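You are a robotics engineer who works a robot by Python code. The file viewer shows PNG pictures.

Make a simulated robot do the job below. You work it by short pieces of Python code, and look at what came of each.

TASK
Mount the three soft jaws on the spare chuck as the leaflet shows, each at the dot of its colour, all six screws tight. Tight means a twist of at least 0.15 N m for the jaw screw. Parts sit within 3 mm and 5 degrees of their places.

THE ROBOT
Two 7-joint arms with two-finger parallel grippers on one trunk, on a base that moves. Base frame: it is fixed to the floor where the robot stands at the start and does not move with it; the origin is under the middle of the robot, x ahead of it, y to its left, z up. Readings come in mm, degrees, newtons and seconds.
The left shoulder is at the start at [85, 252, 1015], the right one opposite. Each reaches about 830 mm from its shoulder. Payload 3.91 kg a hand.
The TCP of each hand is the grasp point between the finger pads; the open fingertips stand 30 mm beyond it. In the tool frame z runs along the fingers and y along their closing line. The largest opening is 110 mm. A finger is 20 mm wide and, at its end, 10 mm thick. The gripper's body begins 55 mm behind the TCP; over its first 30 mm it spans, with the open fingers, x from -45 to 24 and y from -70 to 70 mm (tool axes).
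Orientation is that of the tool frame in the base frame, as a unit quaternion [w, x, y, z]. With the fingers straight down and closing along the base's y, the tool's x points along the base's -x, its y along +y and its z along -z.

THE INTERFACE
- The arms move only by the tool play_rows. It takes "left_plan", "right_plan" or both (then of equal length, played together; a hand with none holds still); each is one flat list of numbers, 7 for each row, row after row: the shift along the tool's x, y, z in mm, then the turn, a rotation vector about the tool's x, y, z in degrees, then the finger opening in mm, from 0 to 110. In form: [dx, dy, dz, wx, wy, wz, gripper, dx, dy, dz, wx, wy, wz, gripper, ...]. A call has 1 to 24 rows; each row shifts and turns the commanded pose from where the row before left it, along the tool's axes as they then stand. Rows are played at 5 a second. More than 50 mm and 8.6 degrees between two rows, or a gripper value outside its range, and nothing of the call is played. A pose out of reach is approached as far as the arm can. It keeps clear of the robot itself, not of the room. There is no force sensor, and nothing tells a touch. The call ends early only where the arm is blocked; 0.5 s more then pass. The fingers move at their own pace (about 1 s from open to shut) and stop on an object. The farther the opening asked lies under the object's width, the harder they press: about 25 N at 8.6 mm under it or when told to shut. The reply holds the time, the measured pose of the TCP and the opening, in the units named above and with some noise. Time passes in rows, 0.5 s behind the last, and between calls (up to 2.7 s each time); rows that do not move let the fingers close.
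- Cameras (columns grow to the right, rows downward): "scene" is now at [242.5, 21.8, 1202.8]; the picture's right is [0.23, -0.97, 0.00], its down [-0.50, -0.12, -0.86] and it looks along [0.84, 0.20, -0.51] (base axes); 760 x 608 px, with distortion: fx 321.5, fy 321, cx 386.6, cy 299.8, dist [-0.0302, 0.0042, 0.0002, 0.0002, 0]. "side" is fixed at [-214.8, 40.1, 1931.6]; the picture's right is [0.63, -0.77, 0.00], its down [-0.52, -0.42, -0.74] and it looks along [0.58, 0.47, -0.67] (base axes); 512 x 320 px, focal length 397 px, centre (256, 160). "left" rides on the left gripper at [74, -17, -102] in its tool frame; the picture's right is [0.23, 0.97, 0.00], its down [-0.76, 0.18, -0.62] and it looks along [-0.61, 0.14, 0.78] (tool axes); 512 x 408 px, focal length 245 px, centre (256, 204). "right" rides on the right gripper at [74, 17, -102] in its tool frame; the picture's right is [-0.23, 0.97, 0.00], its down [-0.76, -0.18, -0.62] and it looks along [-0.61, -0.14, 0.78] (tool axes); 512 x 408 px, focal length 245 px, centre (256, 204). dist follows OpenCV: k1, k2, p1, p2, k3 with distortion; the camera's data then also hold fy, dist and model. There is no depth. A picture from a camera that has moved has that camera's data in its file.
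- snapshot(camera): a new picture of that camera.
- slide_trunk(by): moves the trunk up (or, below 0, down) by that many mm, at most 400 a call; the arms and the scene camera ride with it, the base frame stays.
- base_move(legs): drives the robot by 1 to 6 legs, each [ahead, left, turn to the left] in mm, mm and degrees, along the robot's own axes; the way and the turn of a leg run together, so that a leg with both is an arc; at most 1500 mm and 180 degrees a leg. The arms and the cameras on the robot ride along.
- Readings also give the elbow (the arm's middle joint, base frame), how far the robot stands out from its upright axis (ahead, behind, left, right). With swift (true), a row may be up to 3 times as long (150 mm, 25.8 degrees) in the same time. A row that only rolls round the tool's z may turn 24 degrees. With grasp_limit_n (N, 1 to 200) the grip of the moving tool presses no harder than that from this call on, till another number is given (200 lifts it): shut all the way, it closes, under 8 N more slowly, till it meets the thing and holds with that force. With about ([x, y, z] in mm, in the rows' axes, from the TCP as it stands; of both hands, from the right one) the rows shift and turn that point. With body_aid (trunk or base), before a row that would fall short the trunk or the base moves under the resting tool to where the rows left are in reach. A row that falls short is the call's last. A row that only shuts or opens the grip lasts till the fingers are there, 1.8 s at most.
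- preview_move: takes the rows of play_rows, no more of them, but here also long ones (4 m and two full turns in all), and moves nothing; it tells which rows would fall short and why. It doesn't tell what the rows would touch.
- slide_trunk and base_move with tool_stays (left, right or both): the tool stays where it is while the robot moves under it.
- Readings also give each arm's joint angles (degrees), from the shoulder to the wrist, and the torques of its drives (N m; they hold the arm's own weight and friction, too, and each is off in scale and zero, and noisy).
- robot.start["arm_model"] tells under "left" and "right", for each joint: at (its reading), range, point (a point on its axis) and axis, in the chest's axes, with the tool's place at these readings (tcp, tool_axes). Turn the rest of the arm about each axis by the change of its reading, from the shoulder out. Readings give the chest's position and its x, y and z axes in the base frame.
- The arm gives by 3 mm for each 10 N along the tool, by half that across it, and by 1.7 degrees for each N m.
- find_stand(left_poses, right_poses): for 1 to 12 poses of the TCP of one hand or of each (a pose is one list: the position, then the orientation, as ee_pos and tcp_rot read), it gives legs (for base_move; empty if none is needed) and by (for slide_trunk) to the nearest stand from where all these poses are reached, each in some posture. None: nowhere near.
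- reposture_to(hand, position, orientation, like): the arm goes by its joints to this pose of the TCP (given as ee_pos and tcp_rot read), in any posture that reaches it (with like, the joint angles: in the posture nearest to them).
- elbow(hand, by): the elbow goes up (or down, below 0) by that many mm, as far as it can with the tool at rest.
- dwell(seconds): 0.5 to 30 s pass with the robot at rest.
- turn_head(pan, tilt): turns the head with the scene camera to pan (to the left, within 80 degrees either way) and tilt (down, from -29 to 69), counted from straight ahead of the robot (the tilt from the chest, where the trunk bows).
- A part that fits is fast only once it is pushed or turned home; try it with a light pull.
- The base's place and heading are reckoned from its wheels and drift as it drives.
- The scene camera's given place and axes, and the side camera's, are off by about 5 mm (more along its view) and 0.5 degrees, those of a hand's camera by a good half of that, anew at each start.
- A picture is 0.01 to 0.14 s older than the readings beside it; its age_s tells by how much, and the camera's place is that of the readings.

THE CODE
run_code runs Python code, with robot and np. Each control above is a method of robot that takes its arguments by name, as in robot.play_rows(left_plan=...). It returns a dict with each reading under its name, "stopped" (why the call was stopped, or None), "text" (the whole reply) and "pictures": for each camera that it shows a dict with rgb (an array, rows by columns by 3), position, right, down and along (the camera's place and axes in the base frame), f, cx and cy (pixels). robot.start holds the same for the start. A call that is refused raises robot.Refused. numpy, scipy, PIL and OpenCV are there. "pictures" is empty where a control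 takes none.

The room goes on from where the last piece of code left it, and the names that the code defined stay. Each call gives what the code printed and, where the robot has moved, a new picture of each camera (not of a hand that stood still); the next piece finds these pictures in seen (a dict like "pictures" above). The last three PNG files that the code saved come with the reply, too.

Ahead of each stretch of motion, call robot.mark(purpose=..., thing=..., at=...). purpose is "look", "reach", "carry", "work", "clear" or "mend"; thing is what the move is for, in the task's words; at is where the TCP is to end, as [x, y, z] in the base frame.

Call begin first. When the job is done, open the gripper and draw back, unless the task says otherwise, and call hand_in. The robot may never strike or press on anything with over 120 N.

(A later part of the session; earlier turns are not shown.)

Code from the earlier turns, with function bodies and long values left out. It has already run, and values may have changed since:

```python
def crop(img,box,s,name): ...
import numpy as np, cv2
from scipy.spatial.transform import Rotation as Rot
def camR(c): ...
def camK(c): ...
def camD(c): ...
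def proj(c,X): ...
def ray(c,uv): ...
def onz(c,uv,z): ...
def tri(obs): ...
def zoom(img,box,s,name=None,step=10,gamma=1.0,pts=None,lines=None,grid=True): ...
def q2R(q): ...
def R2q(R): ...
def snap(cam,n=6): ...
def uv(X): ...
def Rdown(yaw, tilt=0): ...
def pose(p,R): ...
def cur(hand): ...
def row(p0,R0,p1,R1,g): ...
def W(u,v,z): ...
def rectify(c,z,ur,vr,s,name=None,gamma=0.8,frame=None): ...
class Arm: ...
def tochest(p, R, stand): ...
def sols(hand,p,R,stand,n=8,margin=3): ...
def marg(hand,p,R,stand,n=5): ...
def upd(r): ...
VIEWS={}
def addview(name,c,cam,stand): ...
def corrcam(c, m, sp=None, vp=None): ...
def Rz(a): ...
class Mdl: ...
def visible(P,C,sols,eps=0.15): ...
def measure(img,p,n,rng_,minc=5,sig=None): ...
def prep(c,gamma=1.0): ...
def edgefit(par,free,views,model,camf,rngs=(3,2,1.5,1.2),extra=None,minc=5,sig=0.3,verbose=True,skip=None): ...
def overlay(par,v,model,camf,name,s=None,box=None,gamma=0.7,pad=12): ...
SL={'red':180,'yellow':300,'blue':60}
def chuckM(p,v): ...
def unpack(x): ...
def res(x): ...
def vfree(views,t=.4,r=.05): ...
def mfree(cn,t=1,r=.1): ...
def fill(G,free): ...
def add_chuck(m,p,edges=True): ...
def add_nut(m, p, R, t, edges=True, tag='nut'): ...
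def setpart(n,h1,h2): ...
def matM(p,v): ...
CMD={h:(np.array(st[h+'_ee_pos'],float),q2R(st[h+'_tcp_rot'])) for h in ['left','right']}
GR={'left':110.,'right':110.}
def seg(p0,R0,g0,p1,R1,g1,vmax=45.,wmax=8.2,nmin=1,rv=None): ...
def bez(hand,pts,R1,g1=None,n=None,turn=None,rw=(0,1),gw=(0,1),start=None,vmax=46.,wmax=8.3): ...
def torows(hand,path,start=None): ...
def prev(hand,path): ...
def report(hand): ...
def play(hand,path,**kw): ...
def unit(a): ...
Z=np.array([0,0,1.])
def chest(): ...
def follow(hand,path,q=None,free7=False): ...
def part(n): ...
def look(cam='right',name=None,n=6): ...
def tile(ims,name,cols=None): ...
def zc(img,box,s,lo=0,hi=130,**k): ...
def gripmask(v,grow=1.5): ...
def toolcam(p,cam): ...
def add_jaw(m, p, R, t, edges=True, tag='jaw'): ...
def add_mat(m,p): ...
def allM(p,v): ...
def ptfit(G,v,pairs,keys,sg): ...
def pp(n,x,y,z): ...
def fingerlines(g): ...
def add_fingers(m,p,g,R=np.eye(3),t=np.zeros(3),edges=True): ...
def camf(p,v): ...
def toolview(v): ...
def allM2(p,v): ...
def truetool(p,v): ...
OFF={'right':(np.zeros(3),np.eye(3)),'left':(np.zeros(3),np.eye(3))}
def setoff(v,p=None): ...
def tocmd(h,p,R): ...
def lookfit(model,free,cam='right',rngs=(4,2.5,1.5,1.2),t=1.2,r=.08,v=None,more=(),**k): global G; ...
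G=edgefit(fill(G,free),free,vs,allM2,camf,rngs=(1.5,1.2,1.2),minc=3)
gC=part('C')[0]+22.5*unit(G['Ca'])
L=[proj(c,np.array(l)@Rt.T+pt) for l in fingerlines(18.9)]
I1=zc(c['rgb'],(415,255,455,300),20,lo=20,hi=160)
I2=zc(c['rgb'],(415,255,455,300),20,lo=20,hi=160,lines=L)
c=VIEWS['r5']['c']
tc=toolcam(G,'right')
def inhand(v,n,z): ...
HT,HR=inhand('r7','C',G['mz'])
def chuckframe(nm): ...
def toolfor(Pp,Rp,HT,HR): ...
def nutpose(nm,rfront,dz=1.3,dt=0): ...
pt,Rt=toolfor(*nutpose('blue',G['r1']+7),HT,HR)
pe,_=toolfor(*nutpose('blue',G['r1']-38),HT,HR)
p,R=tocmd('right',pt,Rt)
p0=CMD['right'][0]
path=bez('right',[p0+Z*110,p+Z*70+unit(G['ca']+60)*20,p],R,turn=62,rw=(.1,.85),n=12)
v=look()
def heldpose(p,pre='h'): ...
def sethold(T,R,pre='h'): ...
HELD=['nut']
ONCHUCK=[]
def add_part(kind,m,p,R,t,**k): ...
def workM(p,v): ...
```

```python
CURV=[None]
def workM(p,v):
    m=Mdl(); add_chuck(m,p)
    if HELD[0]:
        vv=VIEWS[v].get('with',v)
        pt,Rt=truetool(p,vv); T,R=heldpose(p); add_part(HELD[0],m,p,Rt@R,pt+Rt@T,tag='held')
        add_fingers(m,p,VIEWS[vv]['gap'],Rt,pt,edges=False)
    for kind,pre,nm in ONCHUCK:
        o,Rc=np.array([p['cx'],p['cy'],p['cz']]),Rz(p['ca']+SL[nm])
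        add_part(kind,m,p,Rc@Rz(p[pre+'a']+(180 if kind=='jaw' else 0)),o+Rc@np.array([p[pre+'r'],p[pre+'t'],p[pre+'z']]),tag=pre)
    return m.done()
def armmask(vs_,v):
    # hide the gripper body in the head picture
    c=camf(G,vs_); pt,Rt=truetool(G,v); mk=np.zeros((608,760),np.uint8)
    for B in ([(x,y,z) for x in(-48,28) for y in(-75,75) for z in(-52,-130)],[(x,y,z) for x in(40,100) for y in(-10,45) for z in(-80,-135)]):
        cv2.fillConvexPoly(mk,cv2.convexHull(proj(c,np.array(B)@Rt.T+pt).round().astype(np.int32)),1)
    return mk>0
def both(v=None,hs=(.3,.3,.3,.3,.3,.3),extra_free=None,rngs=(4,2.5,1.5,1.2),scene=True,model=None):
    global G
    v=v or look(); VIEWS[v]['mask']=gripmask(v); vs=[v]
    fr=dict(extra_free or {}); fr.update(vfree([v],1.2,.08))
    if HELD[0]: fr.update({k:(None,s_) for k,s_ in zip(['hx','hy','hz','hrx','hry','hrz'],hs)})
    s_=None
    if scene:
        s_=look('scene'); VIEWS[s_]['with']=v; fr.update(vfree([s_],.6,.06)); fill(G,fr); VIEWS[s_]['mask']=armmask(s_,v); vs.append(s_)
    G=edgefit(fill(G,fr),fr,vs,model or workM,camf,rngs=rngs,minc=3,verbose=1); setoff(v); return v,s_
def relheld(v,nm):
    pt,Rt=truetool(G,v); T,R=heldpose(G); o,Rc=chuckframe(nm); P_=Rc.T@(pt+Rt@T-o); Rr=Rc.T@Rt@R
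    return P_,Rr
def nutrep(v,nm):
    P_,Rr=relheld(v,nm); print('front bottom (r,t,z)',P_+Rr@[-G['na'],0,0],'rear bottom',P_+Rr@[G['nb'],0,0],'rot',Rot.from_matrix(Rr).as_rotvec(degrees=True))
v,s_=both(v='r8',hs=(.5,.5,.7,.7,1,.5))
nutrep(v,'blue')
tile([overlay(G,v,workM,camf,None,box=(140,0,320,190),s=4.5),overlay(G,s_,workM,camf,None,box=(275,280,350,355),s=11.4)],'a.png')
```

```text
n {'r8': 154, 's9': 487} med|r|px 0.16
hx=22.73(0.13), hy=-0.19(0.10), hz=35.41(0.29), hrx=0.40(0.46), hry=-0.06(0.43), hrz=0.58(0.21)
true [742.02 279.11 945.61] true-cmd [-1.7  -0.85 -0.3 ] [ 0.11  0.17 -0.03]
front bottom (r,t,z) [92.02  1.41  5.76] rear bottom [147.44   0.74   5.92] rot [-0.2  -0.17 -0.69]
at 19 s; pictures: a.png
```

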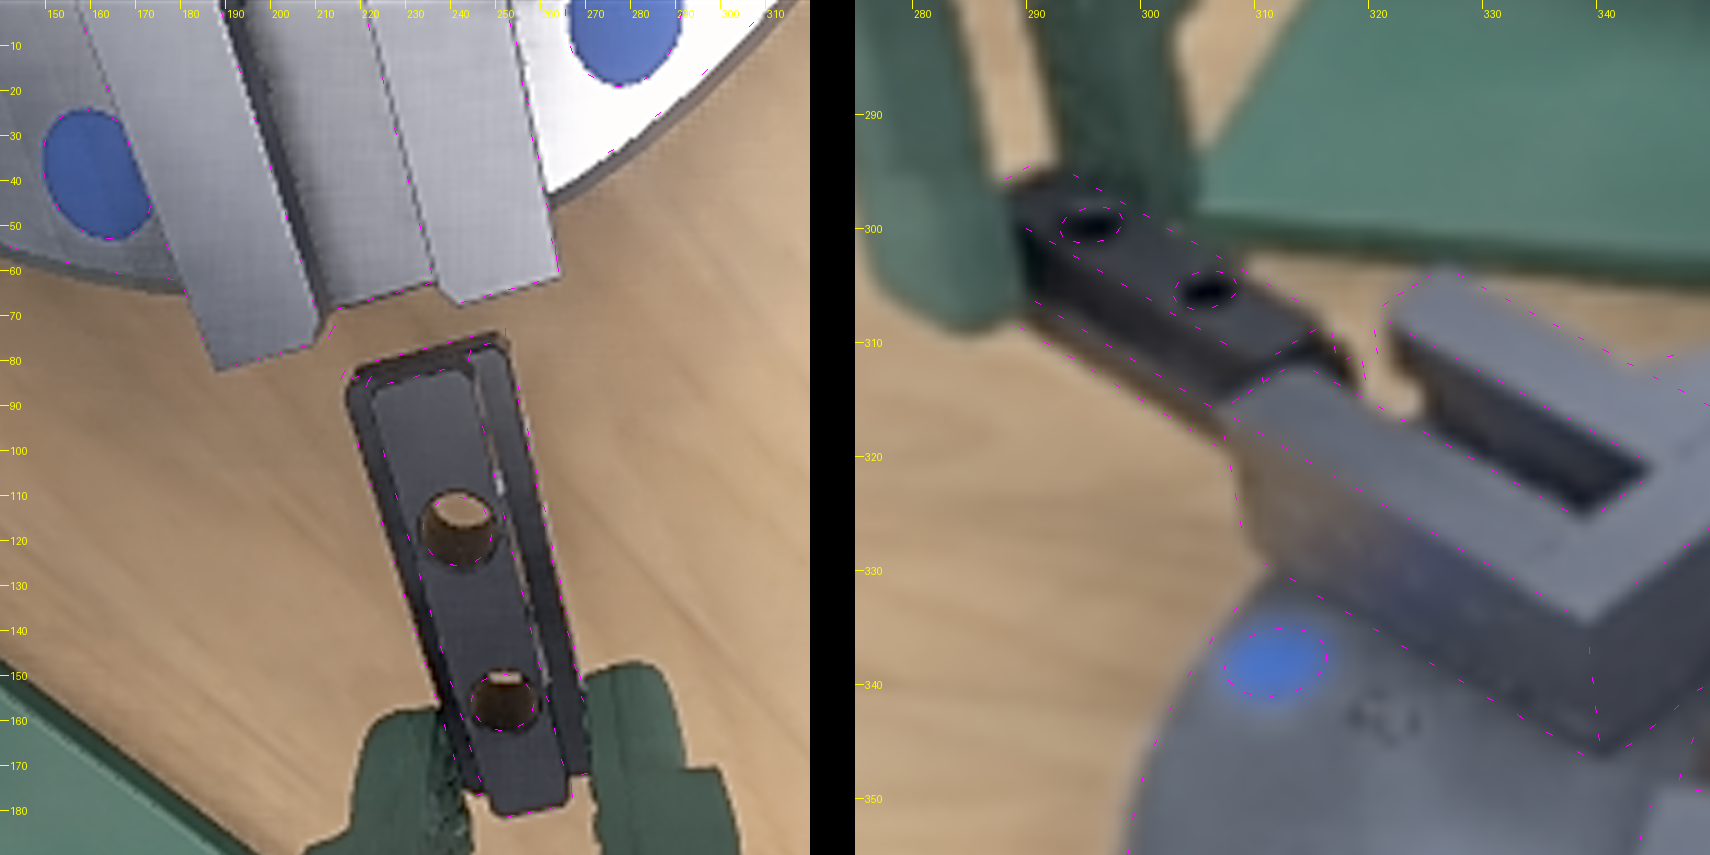

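```python
def moveheld(Pp,Rp,n=2,g=0,hold=0):
    T,R=heldpose(G); pt,Rt=toolfor(Pp,Rp,T,R); p,Rc_=tocmd('right',pt,Rt); p0,R0=CMD['right']
    print('move',p-p0,Rot.from_matrix(Rc_@R0.T).as_rotvec(degrees=True))
    path=seg(p0,R0,g,p,Rc_,g,nmin=n); return play('right',path+[path[-1]]*hold)
moveheld(*nutpose('blue',G['r1']+1.5,dz=1.5))
v,s_=both(hs=(.1,.1,.15,.2,.2,.15),rngs=(3,2,1.5,1.2))
nutrep(v,'blue')
tile([overlay(G,v,workM,camf,None,box=(170,20,290,140),s=7),overlay(G,s_,workM,camf,None,box=(275,280,350,355),s=11.2)],'a.png')
```

```text
move [-0.16 -4.39 -0.6 ] [-0.11  0.24  0.69]
right t 20.0 pos [743.  274.4 944.4] err [-0.55 -1.17 -0.91] rot err [ 0.32 -0.22 -0.2 ] gap 18.3 
   q [137.2, 48.3, -86.7, 92.6, -81.4, 102.0, -134.8] tq [16.7, -1.15, 8.89, -1.12, 0.01, 0.03, 0.06] elbow uv [ 835.8  -246.55 1065.1 ] chest [342.2, -123.6, 1025.1]
n {'r10': 154, 's11': 485} med|r|px 0.17
hx=22.74(0.07), hy=-0.22(0.05), hz=35.40(0.13), hrx=0.41(0.18), hry=-0.05(0.18), hrz=0.62(0.12)
true [742.5  275.06 944.59] true-cmd [-1.05 -0.51 -0.72] [ 0.32 -0.21 -0.19]
front bottom (r,t,z) [88.27 -0.61  4.64] rear bottom [143.7   -0.8    4.92] rot [-0.33 -0.29 -0.2 ]
at 20 s; pictures: scene, right, side, a.png
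```

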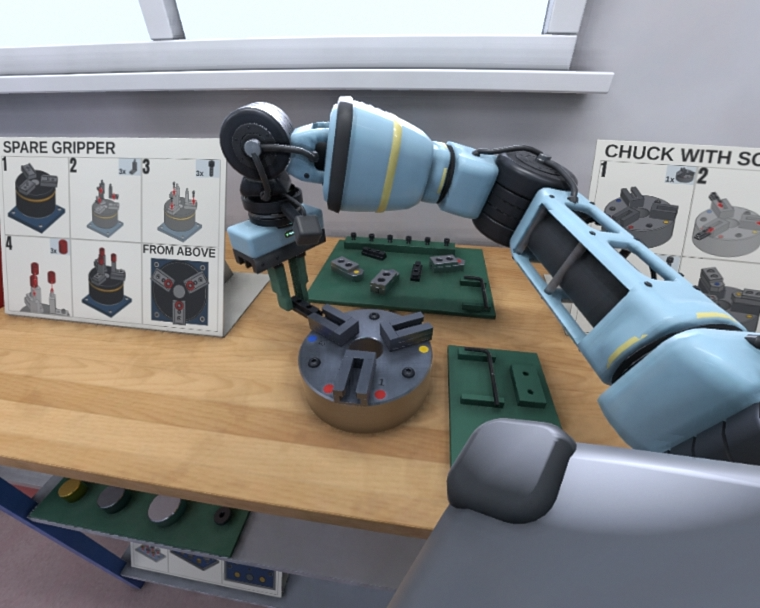

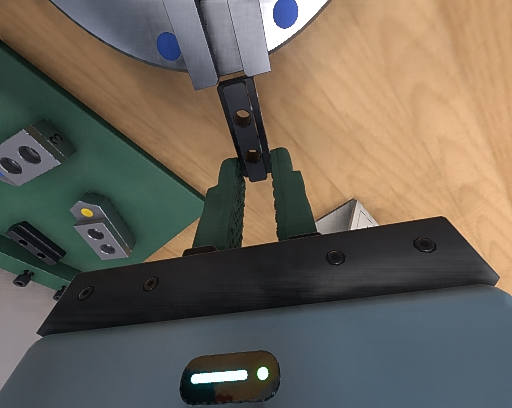

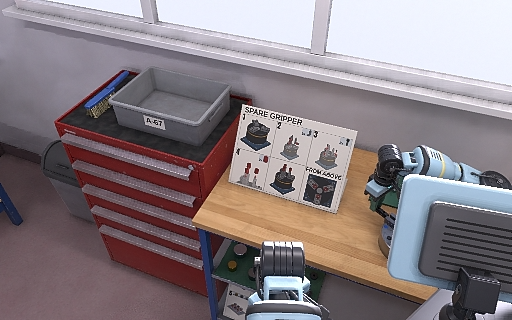

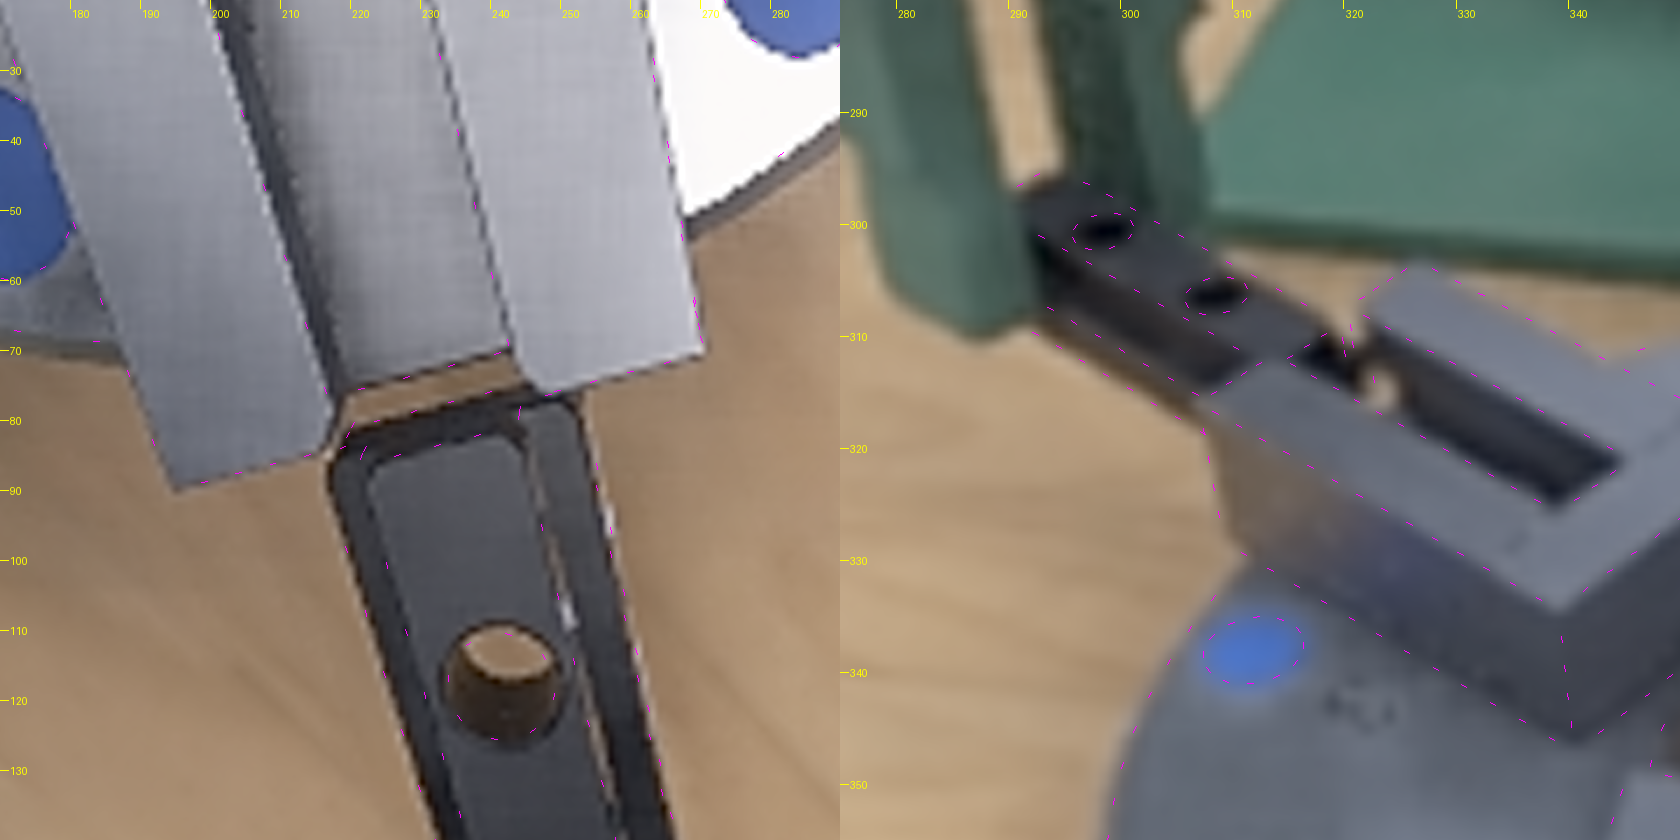

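```python
def heldpath(poses,g=0):
    T,R=heldpose(G); return [(*tocmd('right',*toolfor(Pp,Rp,T,R)),g) for Pp,Rp in poses]
robot.mark(purpose='work',thing='T-nut into the blue slot',at=[float(x) for x in pe])
play('right',heldpath([nutpose('blue',G['r1']+d,dz=1.9) for d in (1,-1,-3,-5)]))
v,s_=both(hs=(.5,.2,.3,.3,.5,.3),rngs=(3,2,1.5,1.2))
nutrep(v,'blue')
tile([overlay(G,v,workM,camf,None,box=(170,20,310,190),s=5),overlay(G,s_,workM,camf,None,box=(275,280,350,355),s=11.2)],'a.png')
```

```text
right t 21.0 pos [742.1 268.3 944.7] err [ 0.83 -0.65 -1.42] rot err [ 0.1  -0.07 -0.14] gap 18.3 
   q [137.1, 49.0, -86.4, 93.8, -80.6, 102.3, -134.4] tq [16.45, -2.19, 8.64, -1.12, 0.12, 0.1, 0.01] elbow uv [ 833.75 -249.91 1065.4 ] chest [342.2, -123.6, 1025.1]
n {'r12': 152, 's13': 480} med|r|px 0.17
hx=22.76(0.12), hy=-0.25(0.07), hz=35.36(0.21), hrx=0.46(0.27), hry=0.00(0.35), hrz=0.82(0.19)
true [740.64 268.58 944.58] true-cmd [-0.63 -0.38 -1.54] [ 0.15 -0.05 -0.08]
front bottom (r,t,z) [81.21 -0.33  5.13] rear bottom [136.64  -0.42   4.87] rot [ 0.06  0.26 -0.09]
at 21 s; pictures: scene, right, side, a.png
```

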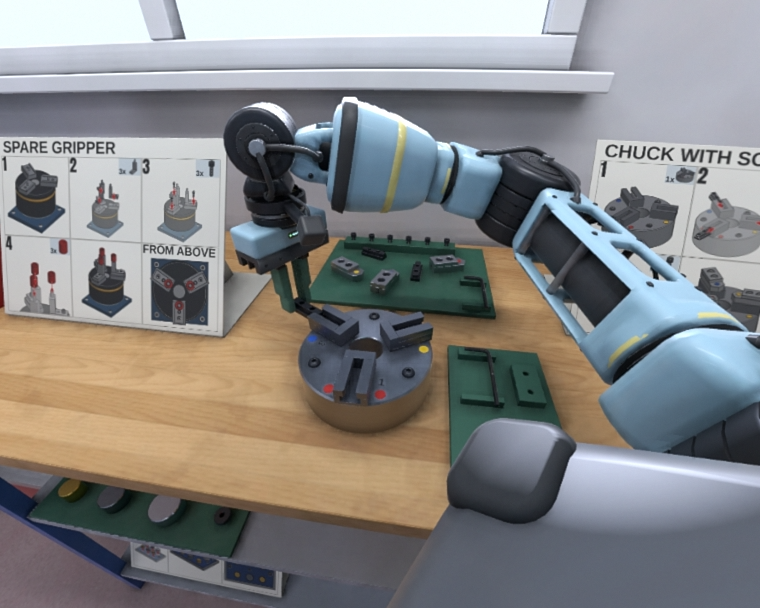

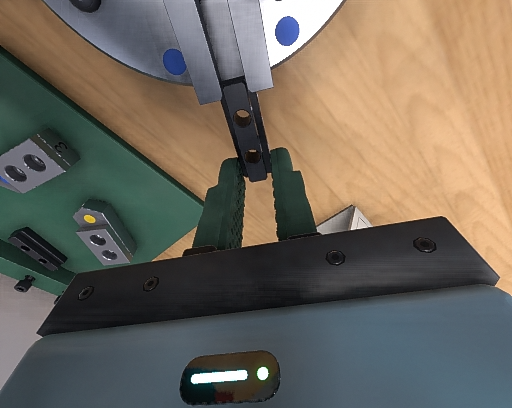

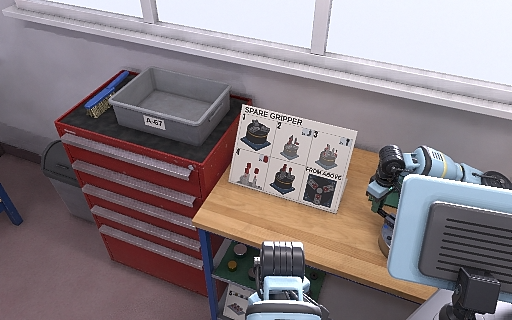

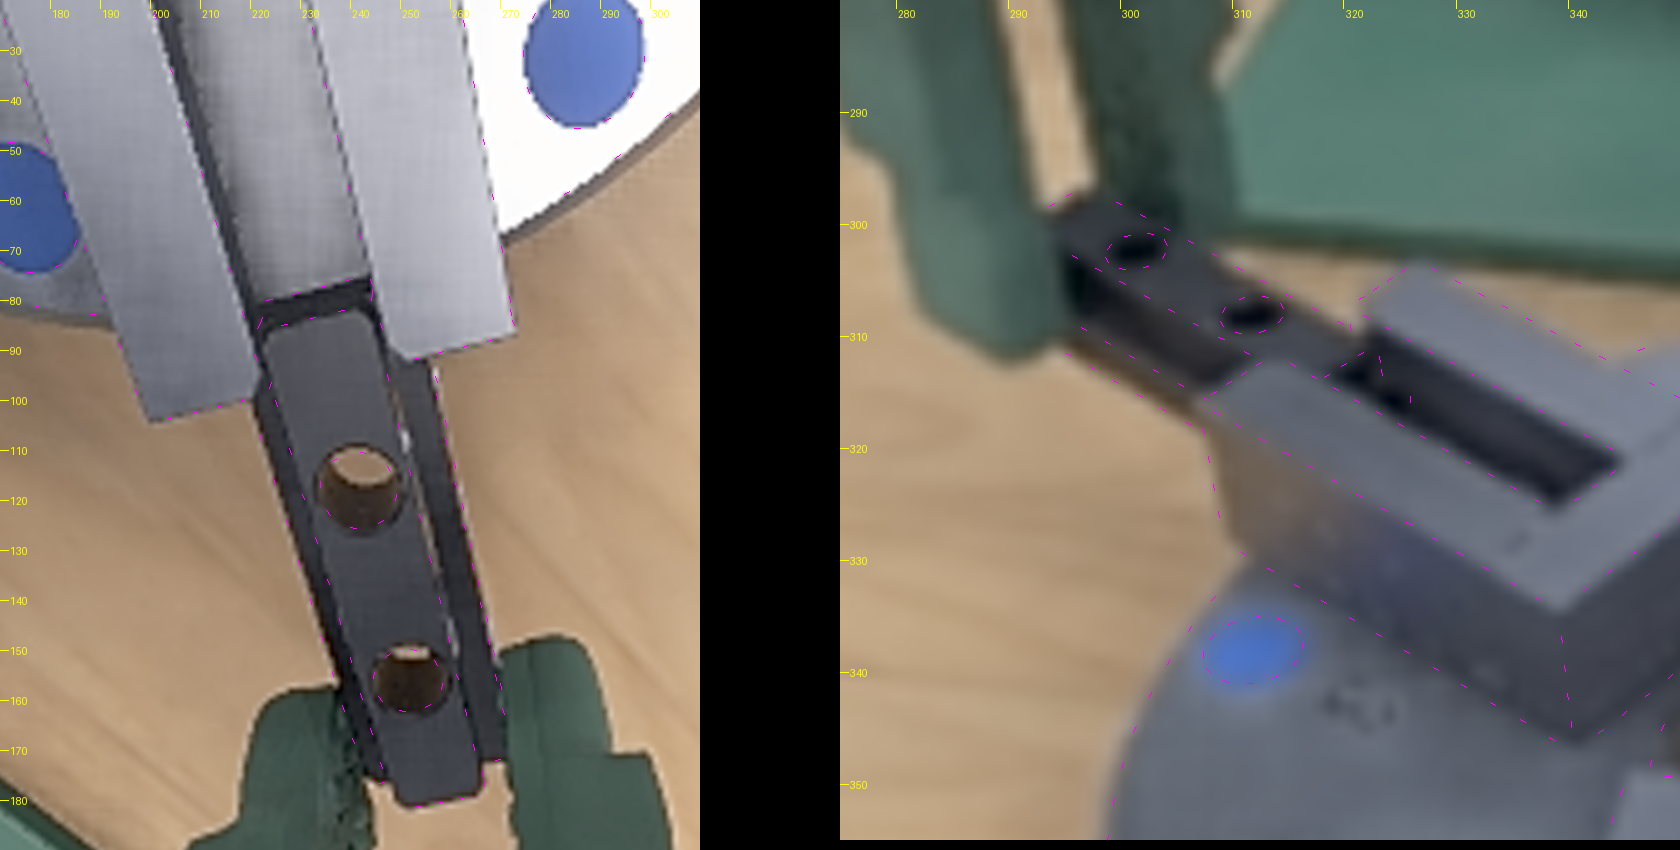

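```python
play('right',heldpath([nutpose('blue',r_,dz=1.7) for r_ in (77,71,64,57,51.5,48)]))
v,s_=both(hs=(.5,.2,.3,.3,.5,.3),rngs=(3,2,1.5,1.2))
nutrep(v,'blue')
tile([overlay(G,v,workM,camf,None,box=(170,20,330,190),s=5),overlay(G,s_,workM,camf,None,box=(285,280,360,355),s=11.2)],'a.png')
```

```text
right t 22.5 pos [732.2 235.9 946.1] err [-0.43 -0.82 -0.63] rot err [-0.07 -0.04 -0.24] gap 18.3 
   q [138.3, 53.1, -86.7, 102.2, -78.7, 101.9, -130.1] tq [16.76, -1.74, 9.42, -1.77, 0.17, 0.1, -0.02] elbow uv [ 844.31 -274.34 1066.7 ] chest [342.3, -123.5, 1025.1]
n {'r14': 186, 's15': 460} med|r|px 0.15
hx=22.73(0.12), hy=0.01(0.09), hz=35.43(0.21), hrx=0.58(0.28), hry=0.05(0.35), hrz=0.92(0.22)
true [732.18 236.31 945.15] true-cmd [-0.45 -0.41 -1.58] [-0.14 -0.   -0.17]
front bottom (r,t,z) [47.86  0.19  5.68] rear bottom [103.29   0.     5.35] rot [-0.14  0.34 -0.19]
at 23 s; pictures: scene, right, side, a.png
```

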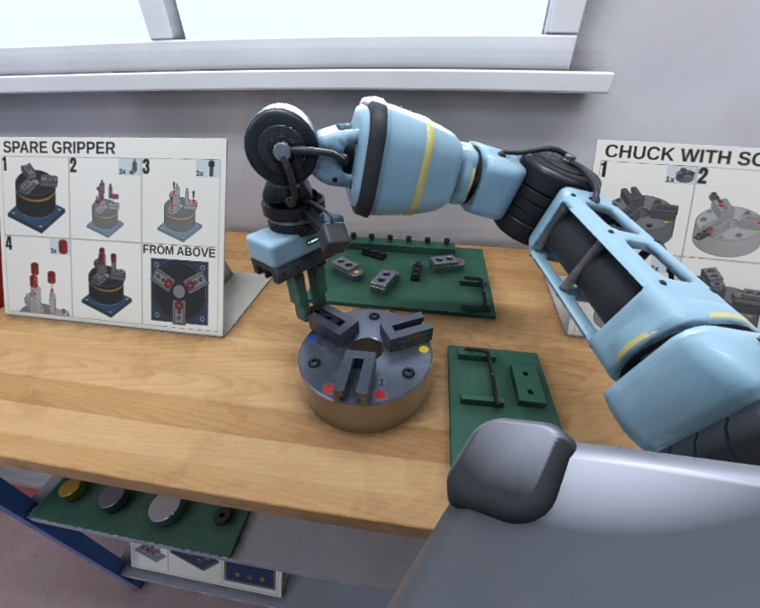

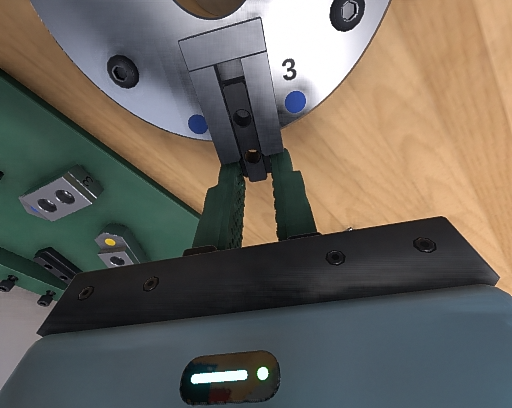

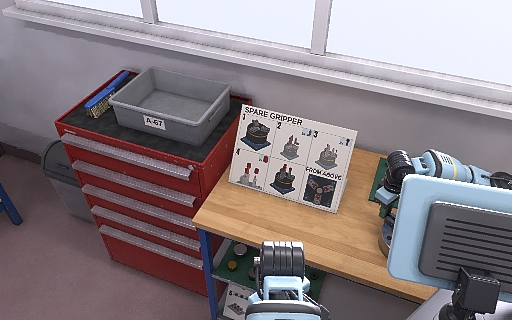

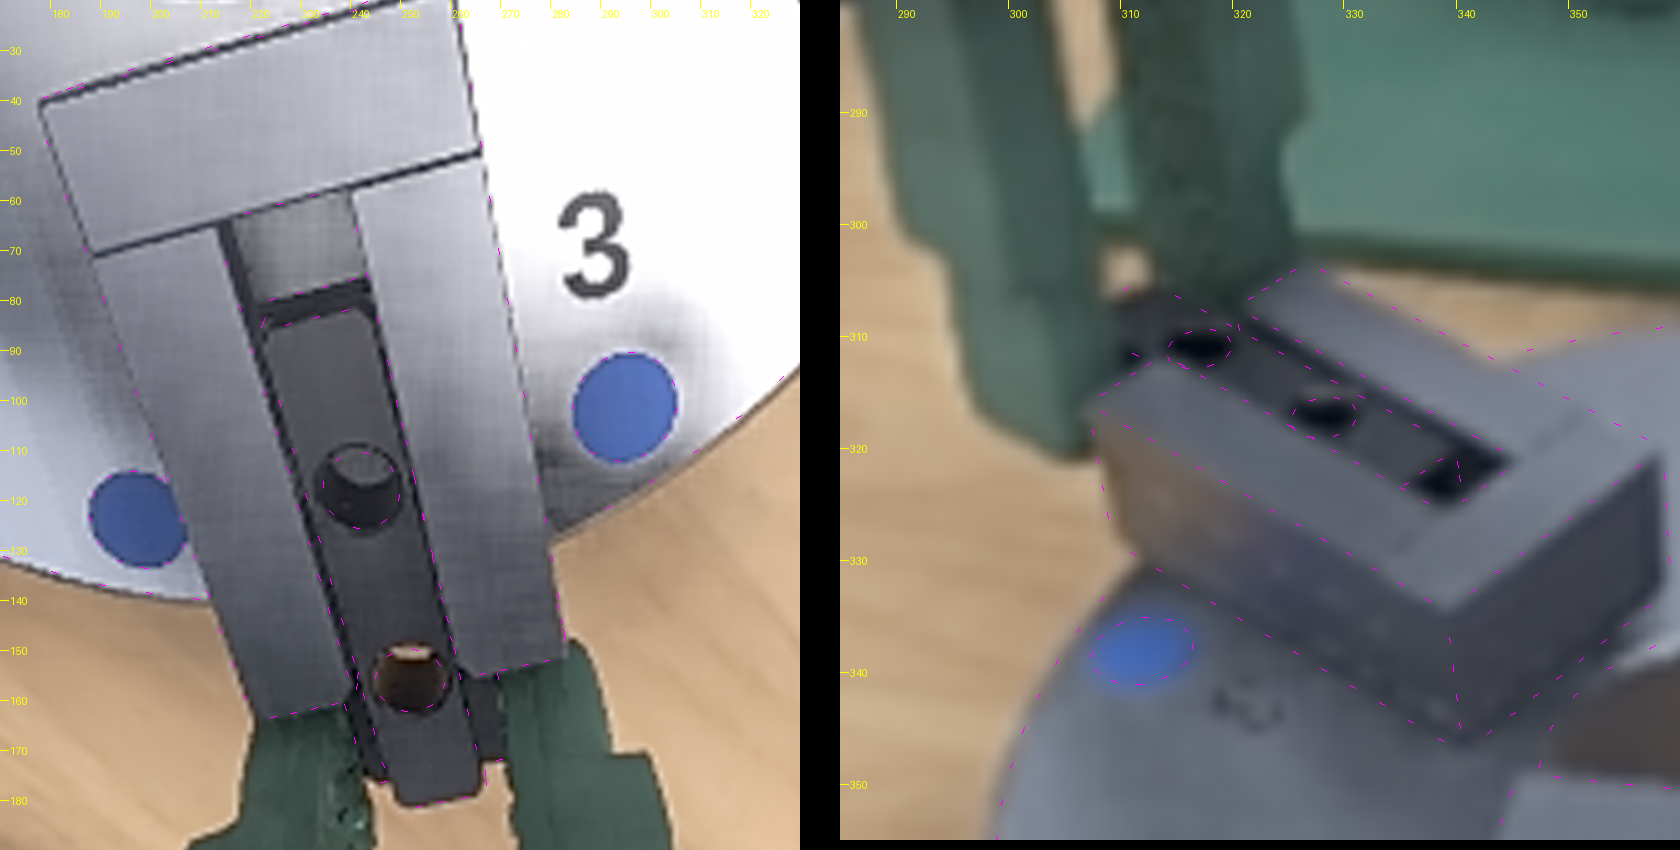

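```python
def slot_tool(nm,r,z,t=0):
    o,Rc=chuckframe(nm); return tocmd('right',o+Rc@np.array([r,t,z]),Rdown(G['ca']+SL[nm]))
def pushhome(nm,extra=0.8):
    p,R=CMD['right']; zt=39.0; rear=G['rs']+G['na']+G['nb']
    path=[(p,R,24),(*slot_tool(nm,107,zt+.5),24),(*slot_tool(nm,116,zt),24),(*slot_tool(nm,116.5,zt),12),(*slot_tool(nm,116,zt),3),
          (*slot_tool(nm,111,zt),3),(*slot_tool(nm,106,zt),3),(*slot_tool(nm,rear+10-extra,zt),3),(*slot_tool(nm,rear+10-extra,zt),3)]
    robot.mark(purpose='work',thing='T-nut home in the %s slot'%nm,at=[float(x) for x in path[-1][0]])
    play('right',path); HELD[0]=None
    pre='n'+nm[0]; ONCHUCK.append(('nut',pre,nm)); G.update({pre+'r':G['rs']+G['na'],pre+'t':0.,pre+'z':4.6,pre+'a':0.})
    v,s_=both(extra_free={pre+'r':(None,3),pre+'t':(0,.3),pre+'z':(4.6,.5),pre+'a':(0,.4)},rngs=(3,2,1.5,1.2),scene=False)
    o,Rc=chuckframe(nm); print('tcp in slot frame',Rc.T@(truetool(G,v)[0]-o),'nut front',G[pre+'r']-G['na'],'slot end',G['rs'])
    overlay(G,v,workM,camf,'a.png',box=(160,0,330,190),s=5)
pushhome('blue')
```

```text
right t 25.7 pos [735.1 240.  945.1] err [ 1.35 -0.61  0.14] rot err [0.11 0.05 0.26] gap 3.0 
   q [137.7, 52.8, -86.2, 101.6, -79.6, 101.7, -130.5] tq [15.52, -2.55, 8.39, -0.52, 0.28, 0.13, 0.02] elbow uv [ 841.66 -271.68 1064.1 ] chest [342.2, -123.6, 1025.1]
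n {'r16': 156} med|r|px 0.15
nbr=65.79(0.13), nbt=-0.58(0.11), nbz=4.77(0.44), nba=0.24(0.28)
true [733.43 240.87 943.91] true-cmd [-0.33  0.25 -1.04] [0.05 0.1  0.23]
tcp in slot frame [103.27   0.05  39.54] nut front 38.09829854189049 slot end 37.96455401761927
at 26 s; pictures: scene, right, side, a.png
```

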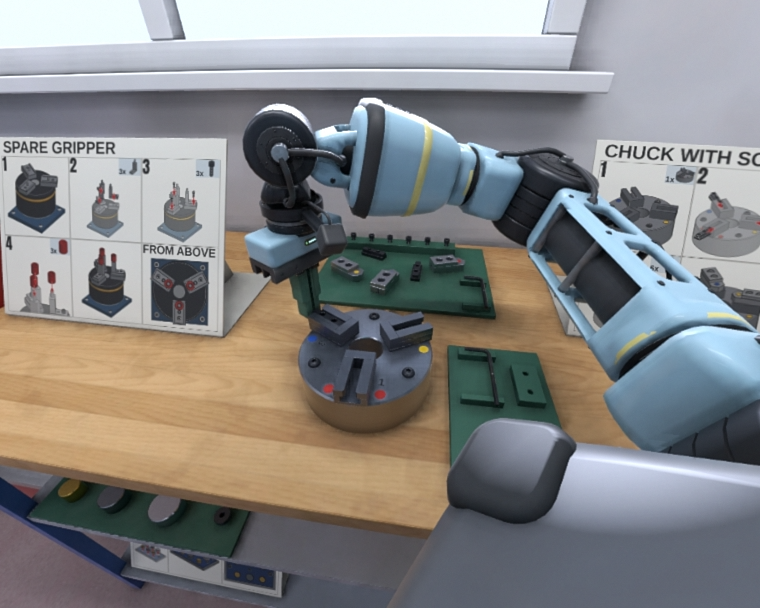

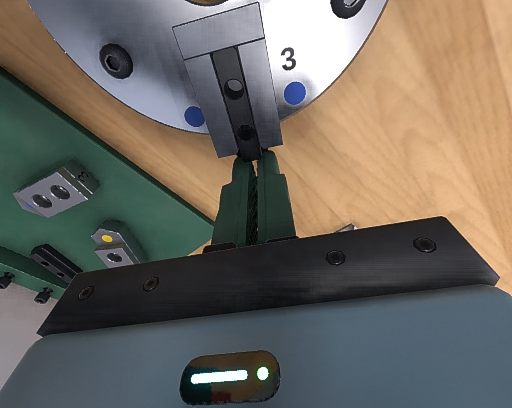

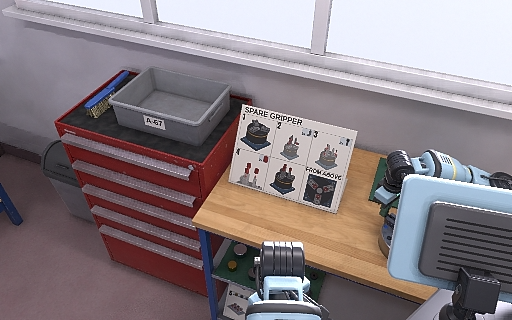

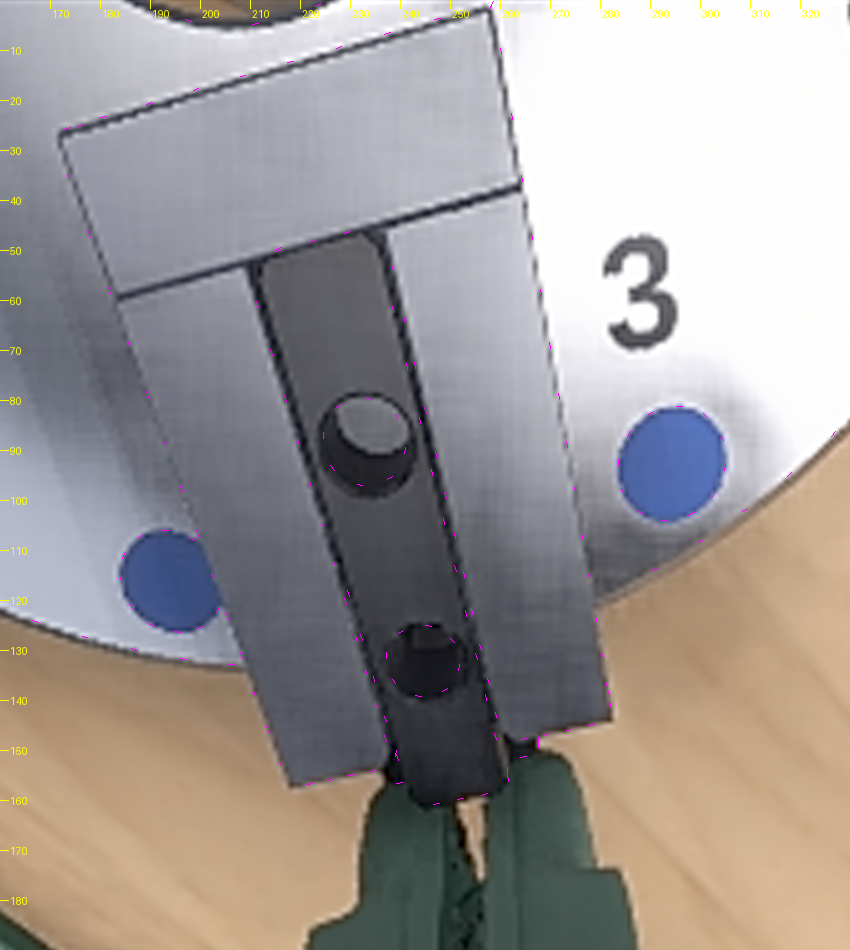

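```python
G['nr']=4.1
ONMAT=dict(nut=['A','E'],jaw=['Y','L','D'])
def matM2(p,v):
    m=Mdl(); add_mat(m,p)
    for n in ONMAT['nut']: add_nut(m,p,Rz(p[n+'a']),[p[n+'x'],p[n+'y'],p['mz']],tag=n)
    for n in ONMAT['jaw']: add_jaw(m,p,Rz(p[n+'a']),[p[n+'x'],p[n+'y'],p['jz']],tag=n)
    return m.done()
def yawof(R): return np.degrees(np.arctan2(-R[1,0],-R[0,0]))
gA=part('A')[0]-22.5*unit(G['Aa'])
robot.mark(purpose='reach',thing='T-nut',at=[float(x) for x in gA+Z*895])
OFF['right']=(np.array([-.7,0,-1.9]),np.eye(3))
p,R=tocmd('right',gA+Z*(G['mz']+58),Rdown(G['Aa']-180)); p0=CMD['right'][0]; o=unit(G['ca']+60)
path=[(p0+o*5+Z*3,CMD['right'][1],3),(p0+o*9+Z*20,CMD['right'][1],6)]
path+=bez('right',[p0+o*12+Z*70,p+Z*80,p],R,27,turn=G['Aa']-180-yawof(CMD['right'][1]),rw=(0,.95),start=path[-1],wmax=8.5)
print(len(path),prev('right',path)); print([ (q.round(0),round(e,1)) for q,e,_ in follow('right',path)[-1:]])
play('right',path)
v=lookfit(matM2,{'Ax':(None,1),'Ay':(None,1),'Aa':(None,1)})
overlay(G,v,matM2,camf,'a.png',box=(100,0,420,240),gamma=.6)
```

```text
24 every row is in reach
[(array([138.,  54., -95.,  50., -87.,  99., -11.]), np.float64(0.0))]
right t 31.0 pos [1011.9  251.8  919.1] err [-0.58 -1.4  -0.33] rot err [-0.09 -0.08 -0.01] gap 26.7 
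   q [136.2, 54.1, -93.0, 50.2, -88.9, 99.2, -10.8] tq [17.47, -2.75, 6.56, -0.23, 0.0, -0.05, -0.04] elbow uv [ 842.38 -278.36 1059.  ] chest [341.4, -123.9, 1028.0]
n {'r17': 297} med|r|px 0.22
Ax=1015.31(0.12), Ay=275.66(0.13), Aa=82.94(0.24), _r17_0=0.57(0.23), _r17_1=-2.50(0.24), _r17_2=-0.56(0.15), _r17_3=-0.03(0.06), _r17_4=-0.00(0.06), _r17_5=0.04(0.05)
true [1013.55  253.48  918.62] true-cmd [ 1.07  0.28 -0.81] [ 0.02 -0.07 -0.06]
at 31 s; pictures: scene, right, side, a.png
```

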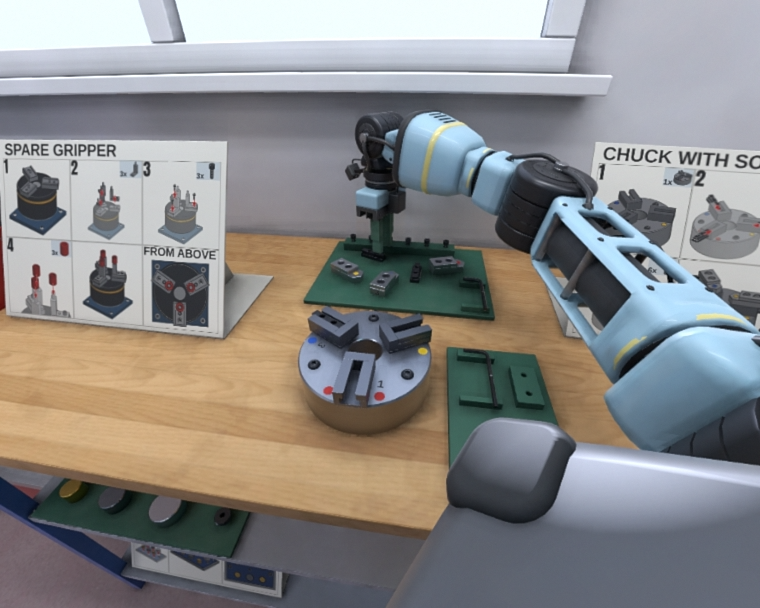

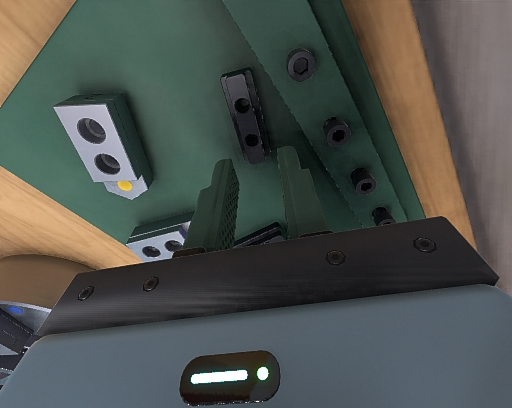

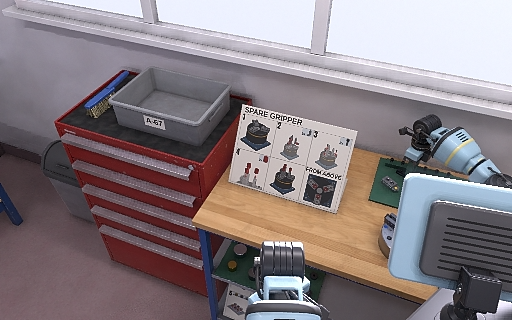

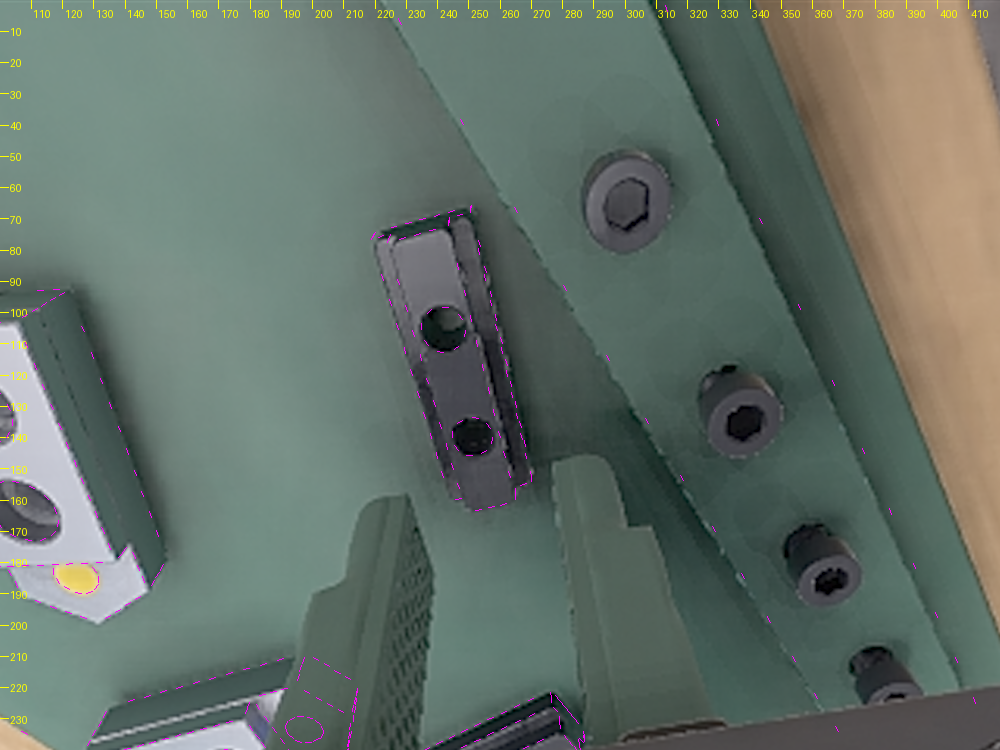

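```python
def gripnut(n,sgn):
    g=part(n)[0]+sgn*22.7*unit(G[n+'a']); yaw=G[n+'a']+(0 if sgn>0 else 180)
    p,R=tocmd('right',g+Z*(G['mz']+35.2),Rdown(yaw)); go=GR['right']
    play('right',[(p+Z*11,R,go),(p+Z*3,R,go),(p,R,go),(p,R,go),(p,R,0)])
    v=lookfit(matM2,{n+'x':(None,1),n+'y':(None,1),n+'a':(None,1)})
    T,R=inhand(v,n,G['mz'])
    if sgn<0: R=R@Rz(180)
    print('in hand',T,R.round(3)); sethold(T,R); HELD[0]='nut'
    overlay(G,v,matM2,camf,'a.png',box=(190,20,380,220),gamma=.55); ONMAT['nut'].remove(n)
gripnut('A',-1)
```

```text
right t 32.4 pos [1011.   251.6  895. ] err [-0.45 -1.25 -0.54] rot err [ 0.01 -0.23 -0.13] gap 18.5 
   q [133.7, 55.2, -92.9, 52.4, -88.7, 96.6, -10.3] tq [17.04, -1.73, 6.85, 0.16, -0.03, -0.02, 0.04] elbow uv [ 842.79 -283.28 1047.7 ] chest [341.4, -123.8, 1028.0]
n {'r18': 214} med|r|px 0.22
Ax=1014.52(0.14), Ay=275.75(0.16), Aa=82.04(0.24), _r18_0=-0.34(0.22), _r18_1=-2.94(0.22), _r18_2=-0.33(0.21), _r18_3=-0.07(0.06), _r18_4=-0.02(0.07), _r18_5=-0.01(0.07)
true [1011.43  252.88  894.5 ] true-cmd [-0.02  0.03 -1.04] [ 0.01 -0.13 -0.04]
in hand [23.07  0.22 34.97] [[-1.   -0.02 -0.  ]
 [-0.02  1.    0.  ]
 [ 0.    0.   -1.  ]]
at 32 s; pictures: scene, right, side, a.png
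```

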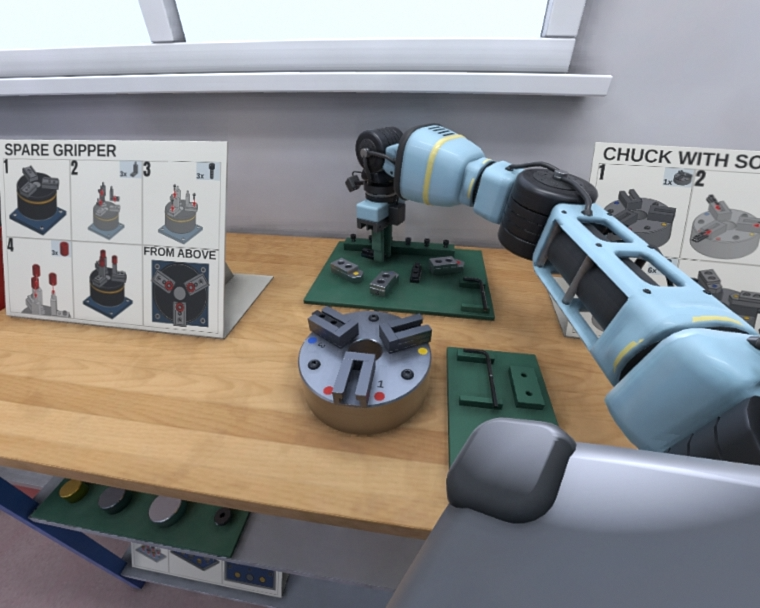

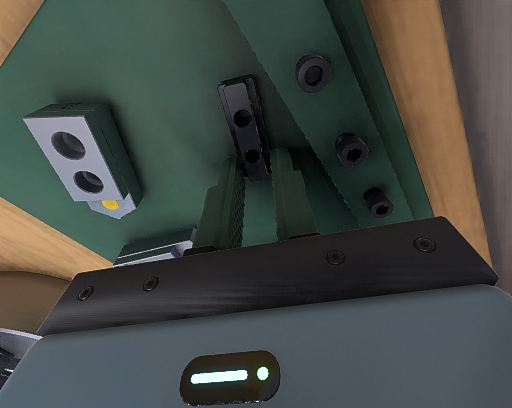

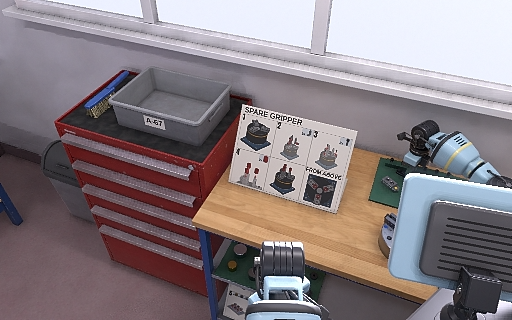

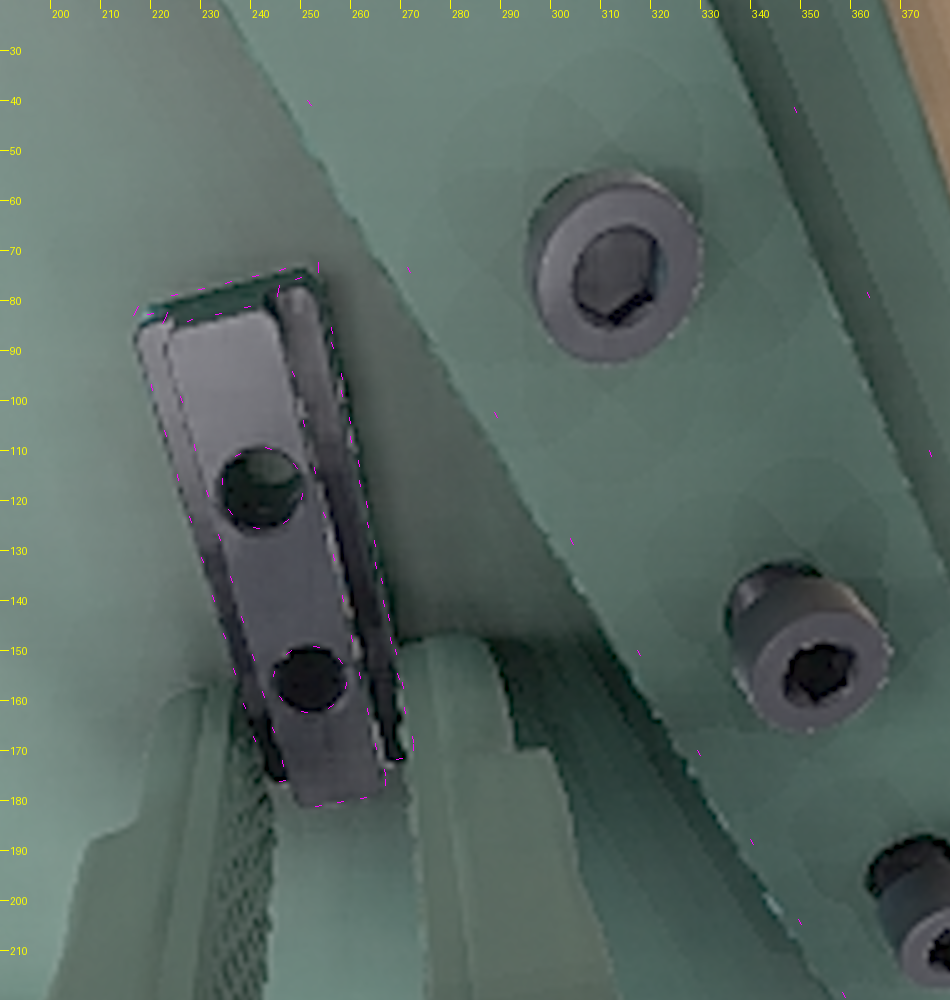

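```python
def carrynut(nm,turn,n=10):
    sethold(np.array([G['hx'],0.,35.3]),np.diag([-1.,1,-1])); T,R=heldpose(G)
    pt,Rt=toolfor(*nutpose(nm,G['r1']+4.5,dz=1.9),T,R); pe,_=toolfor(*nutpose(nm,48),T,R)
    robot.mark(purpose='carry',thing='T-nut',at=[float(x) for x in pe])
    OFF['right']=(np.array([-.7,-.3,-1.3]),np.eye(3))
    p,R=tocmd('right',pt,Rt); p0=CMD['right'][0]; o=unit(G['ca']+SL[nm])
    return p0,p,R,o
p0,p,R,o=carrynut('yellow',53)
path=bez('right',[p0+Z*110,p+Z*60+o*35,p+o*6],R,turn=53,rw=(.1,.85),n=11)+[(p,R,0)]
print(len(path),prev('right',path)); play('right',path)
v,s_=both(hs=(.5,.3,.4,.3,.7,.3))
nutrep(v,'yellow')
tile([overlay(G,v,workM,camf,None,box=(150,0,320,190),s=4.5),overlay(G,s_,workM,camf,None,box=(395,275,480,350),s=11)],'a.png')
```

```text
12 every row is in reach
right t 35.2 pos [809.   40.4 944.9] err [-1.09 -2.03 -1.78] rot err [ 0.    0.   -0.07] gap 18.5 
   q [144.3, 89.7, -84.6, 129.5, -73.6, 108.8, -17.6] tq [6.82, -5.05, 7.25, -2.07, 0.13, -0.05, -0.13] elbow uv [ 816.6  -480.73 1027.2 ] chest [342.1, -124.7, 1027.6]
n {'r19': 157, 's20': 518} med|r|px 0.16
hx=22.76(0.10), hy=-0.07(0.07), hz=35.43(0.22), hrx=0.05(0.27), hry=-0.03(0.39), hrz=-0.03(0.18)
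true [809.52  42.11 945.17] true-cmd [-0.57 -0.33 -1.5 ] [ 0.1  -0.01 -0.09]
front bottom (r,t,z) [91.01  0.11  5.41] rear bottom [146.44   0.05   5.38] rot [ 0.03  0.03 -0.06]
at 35 s; pictures: scene, right, side, a.png
```

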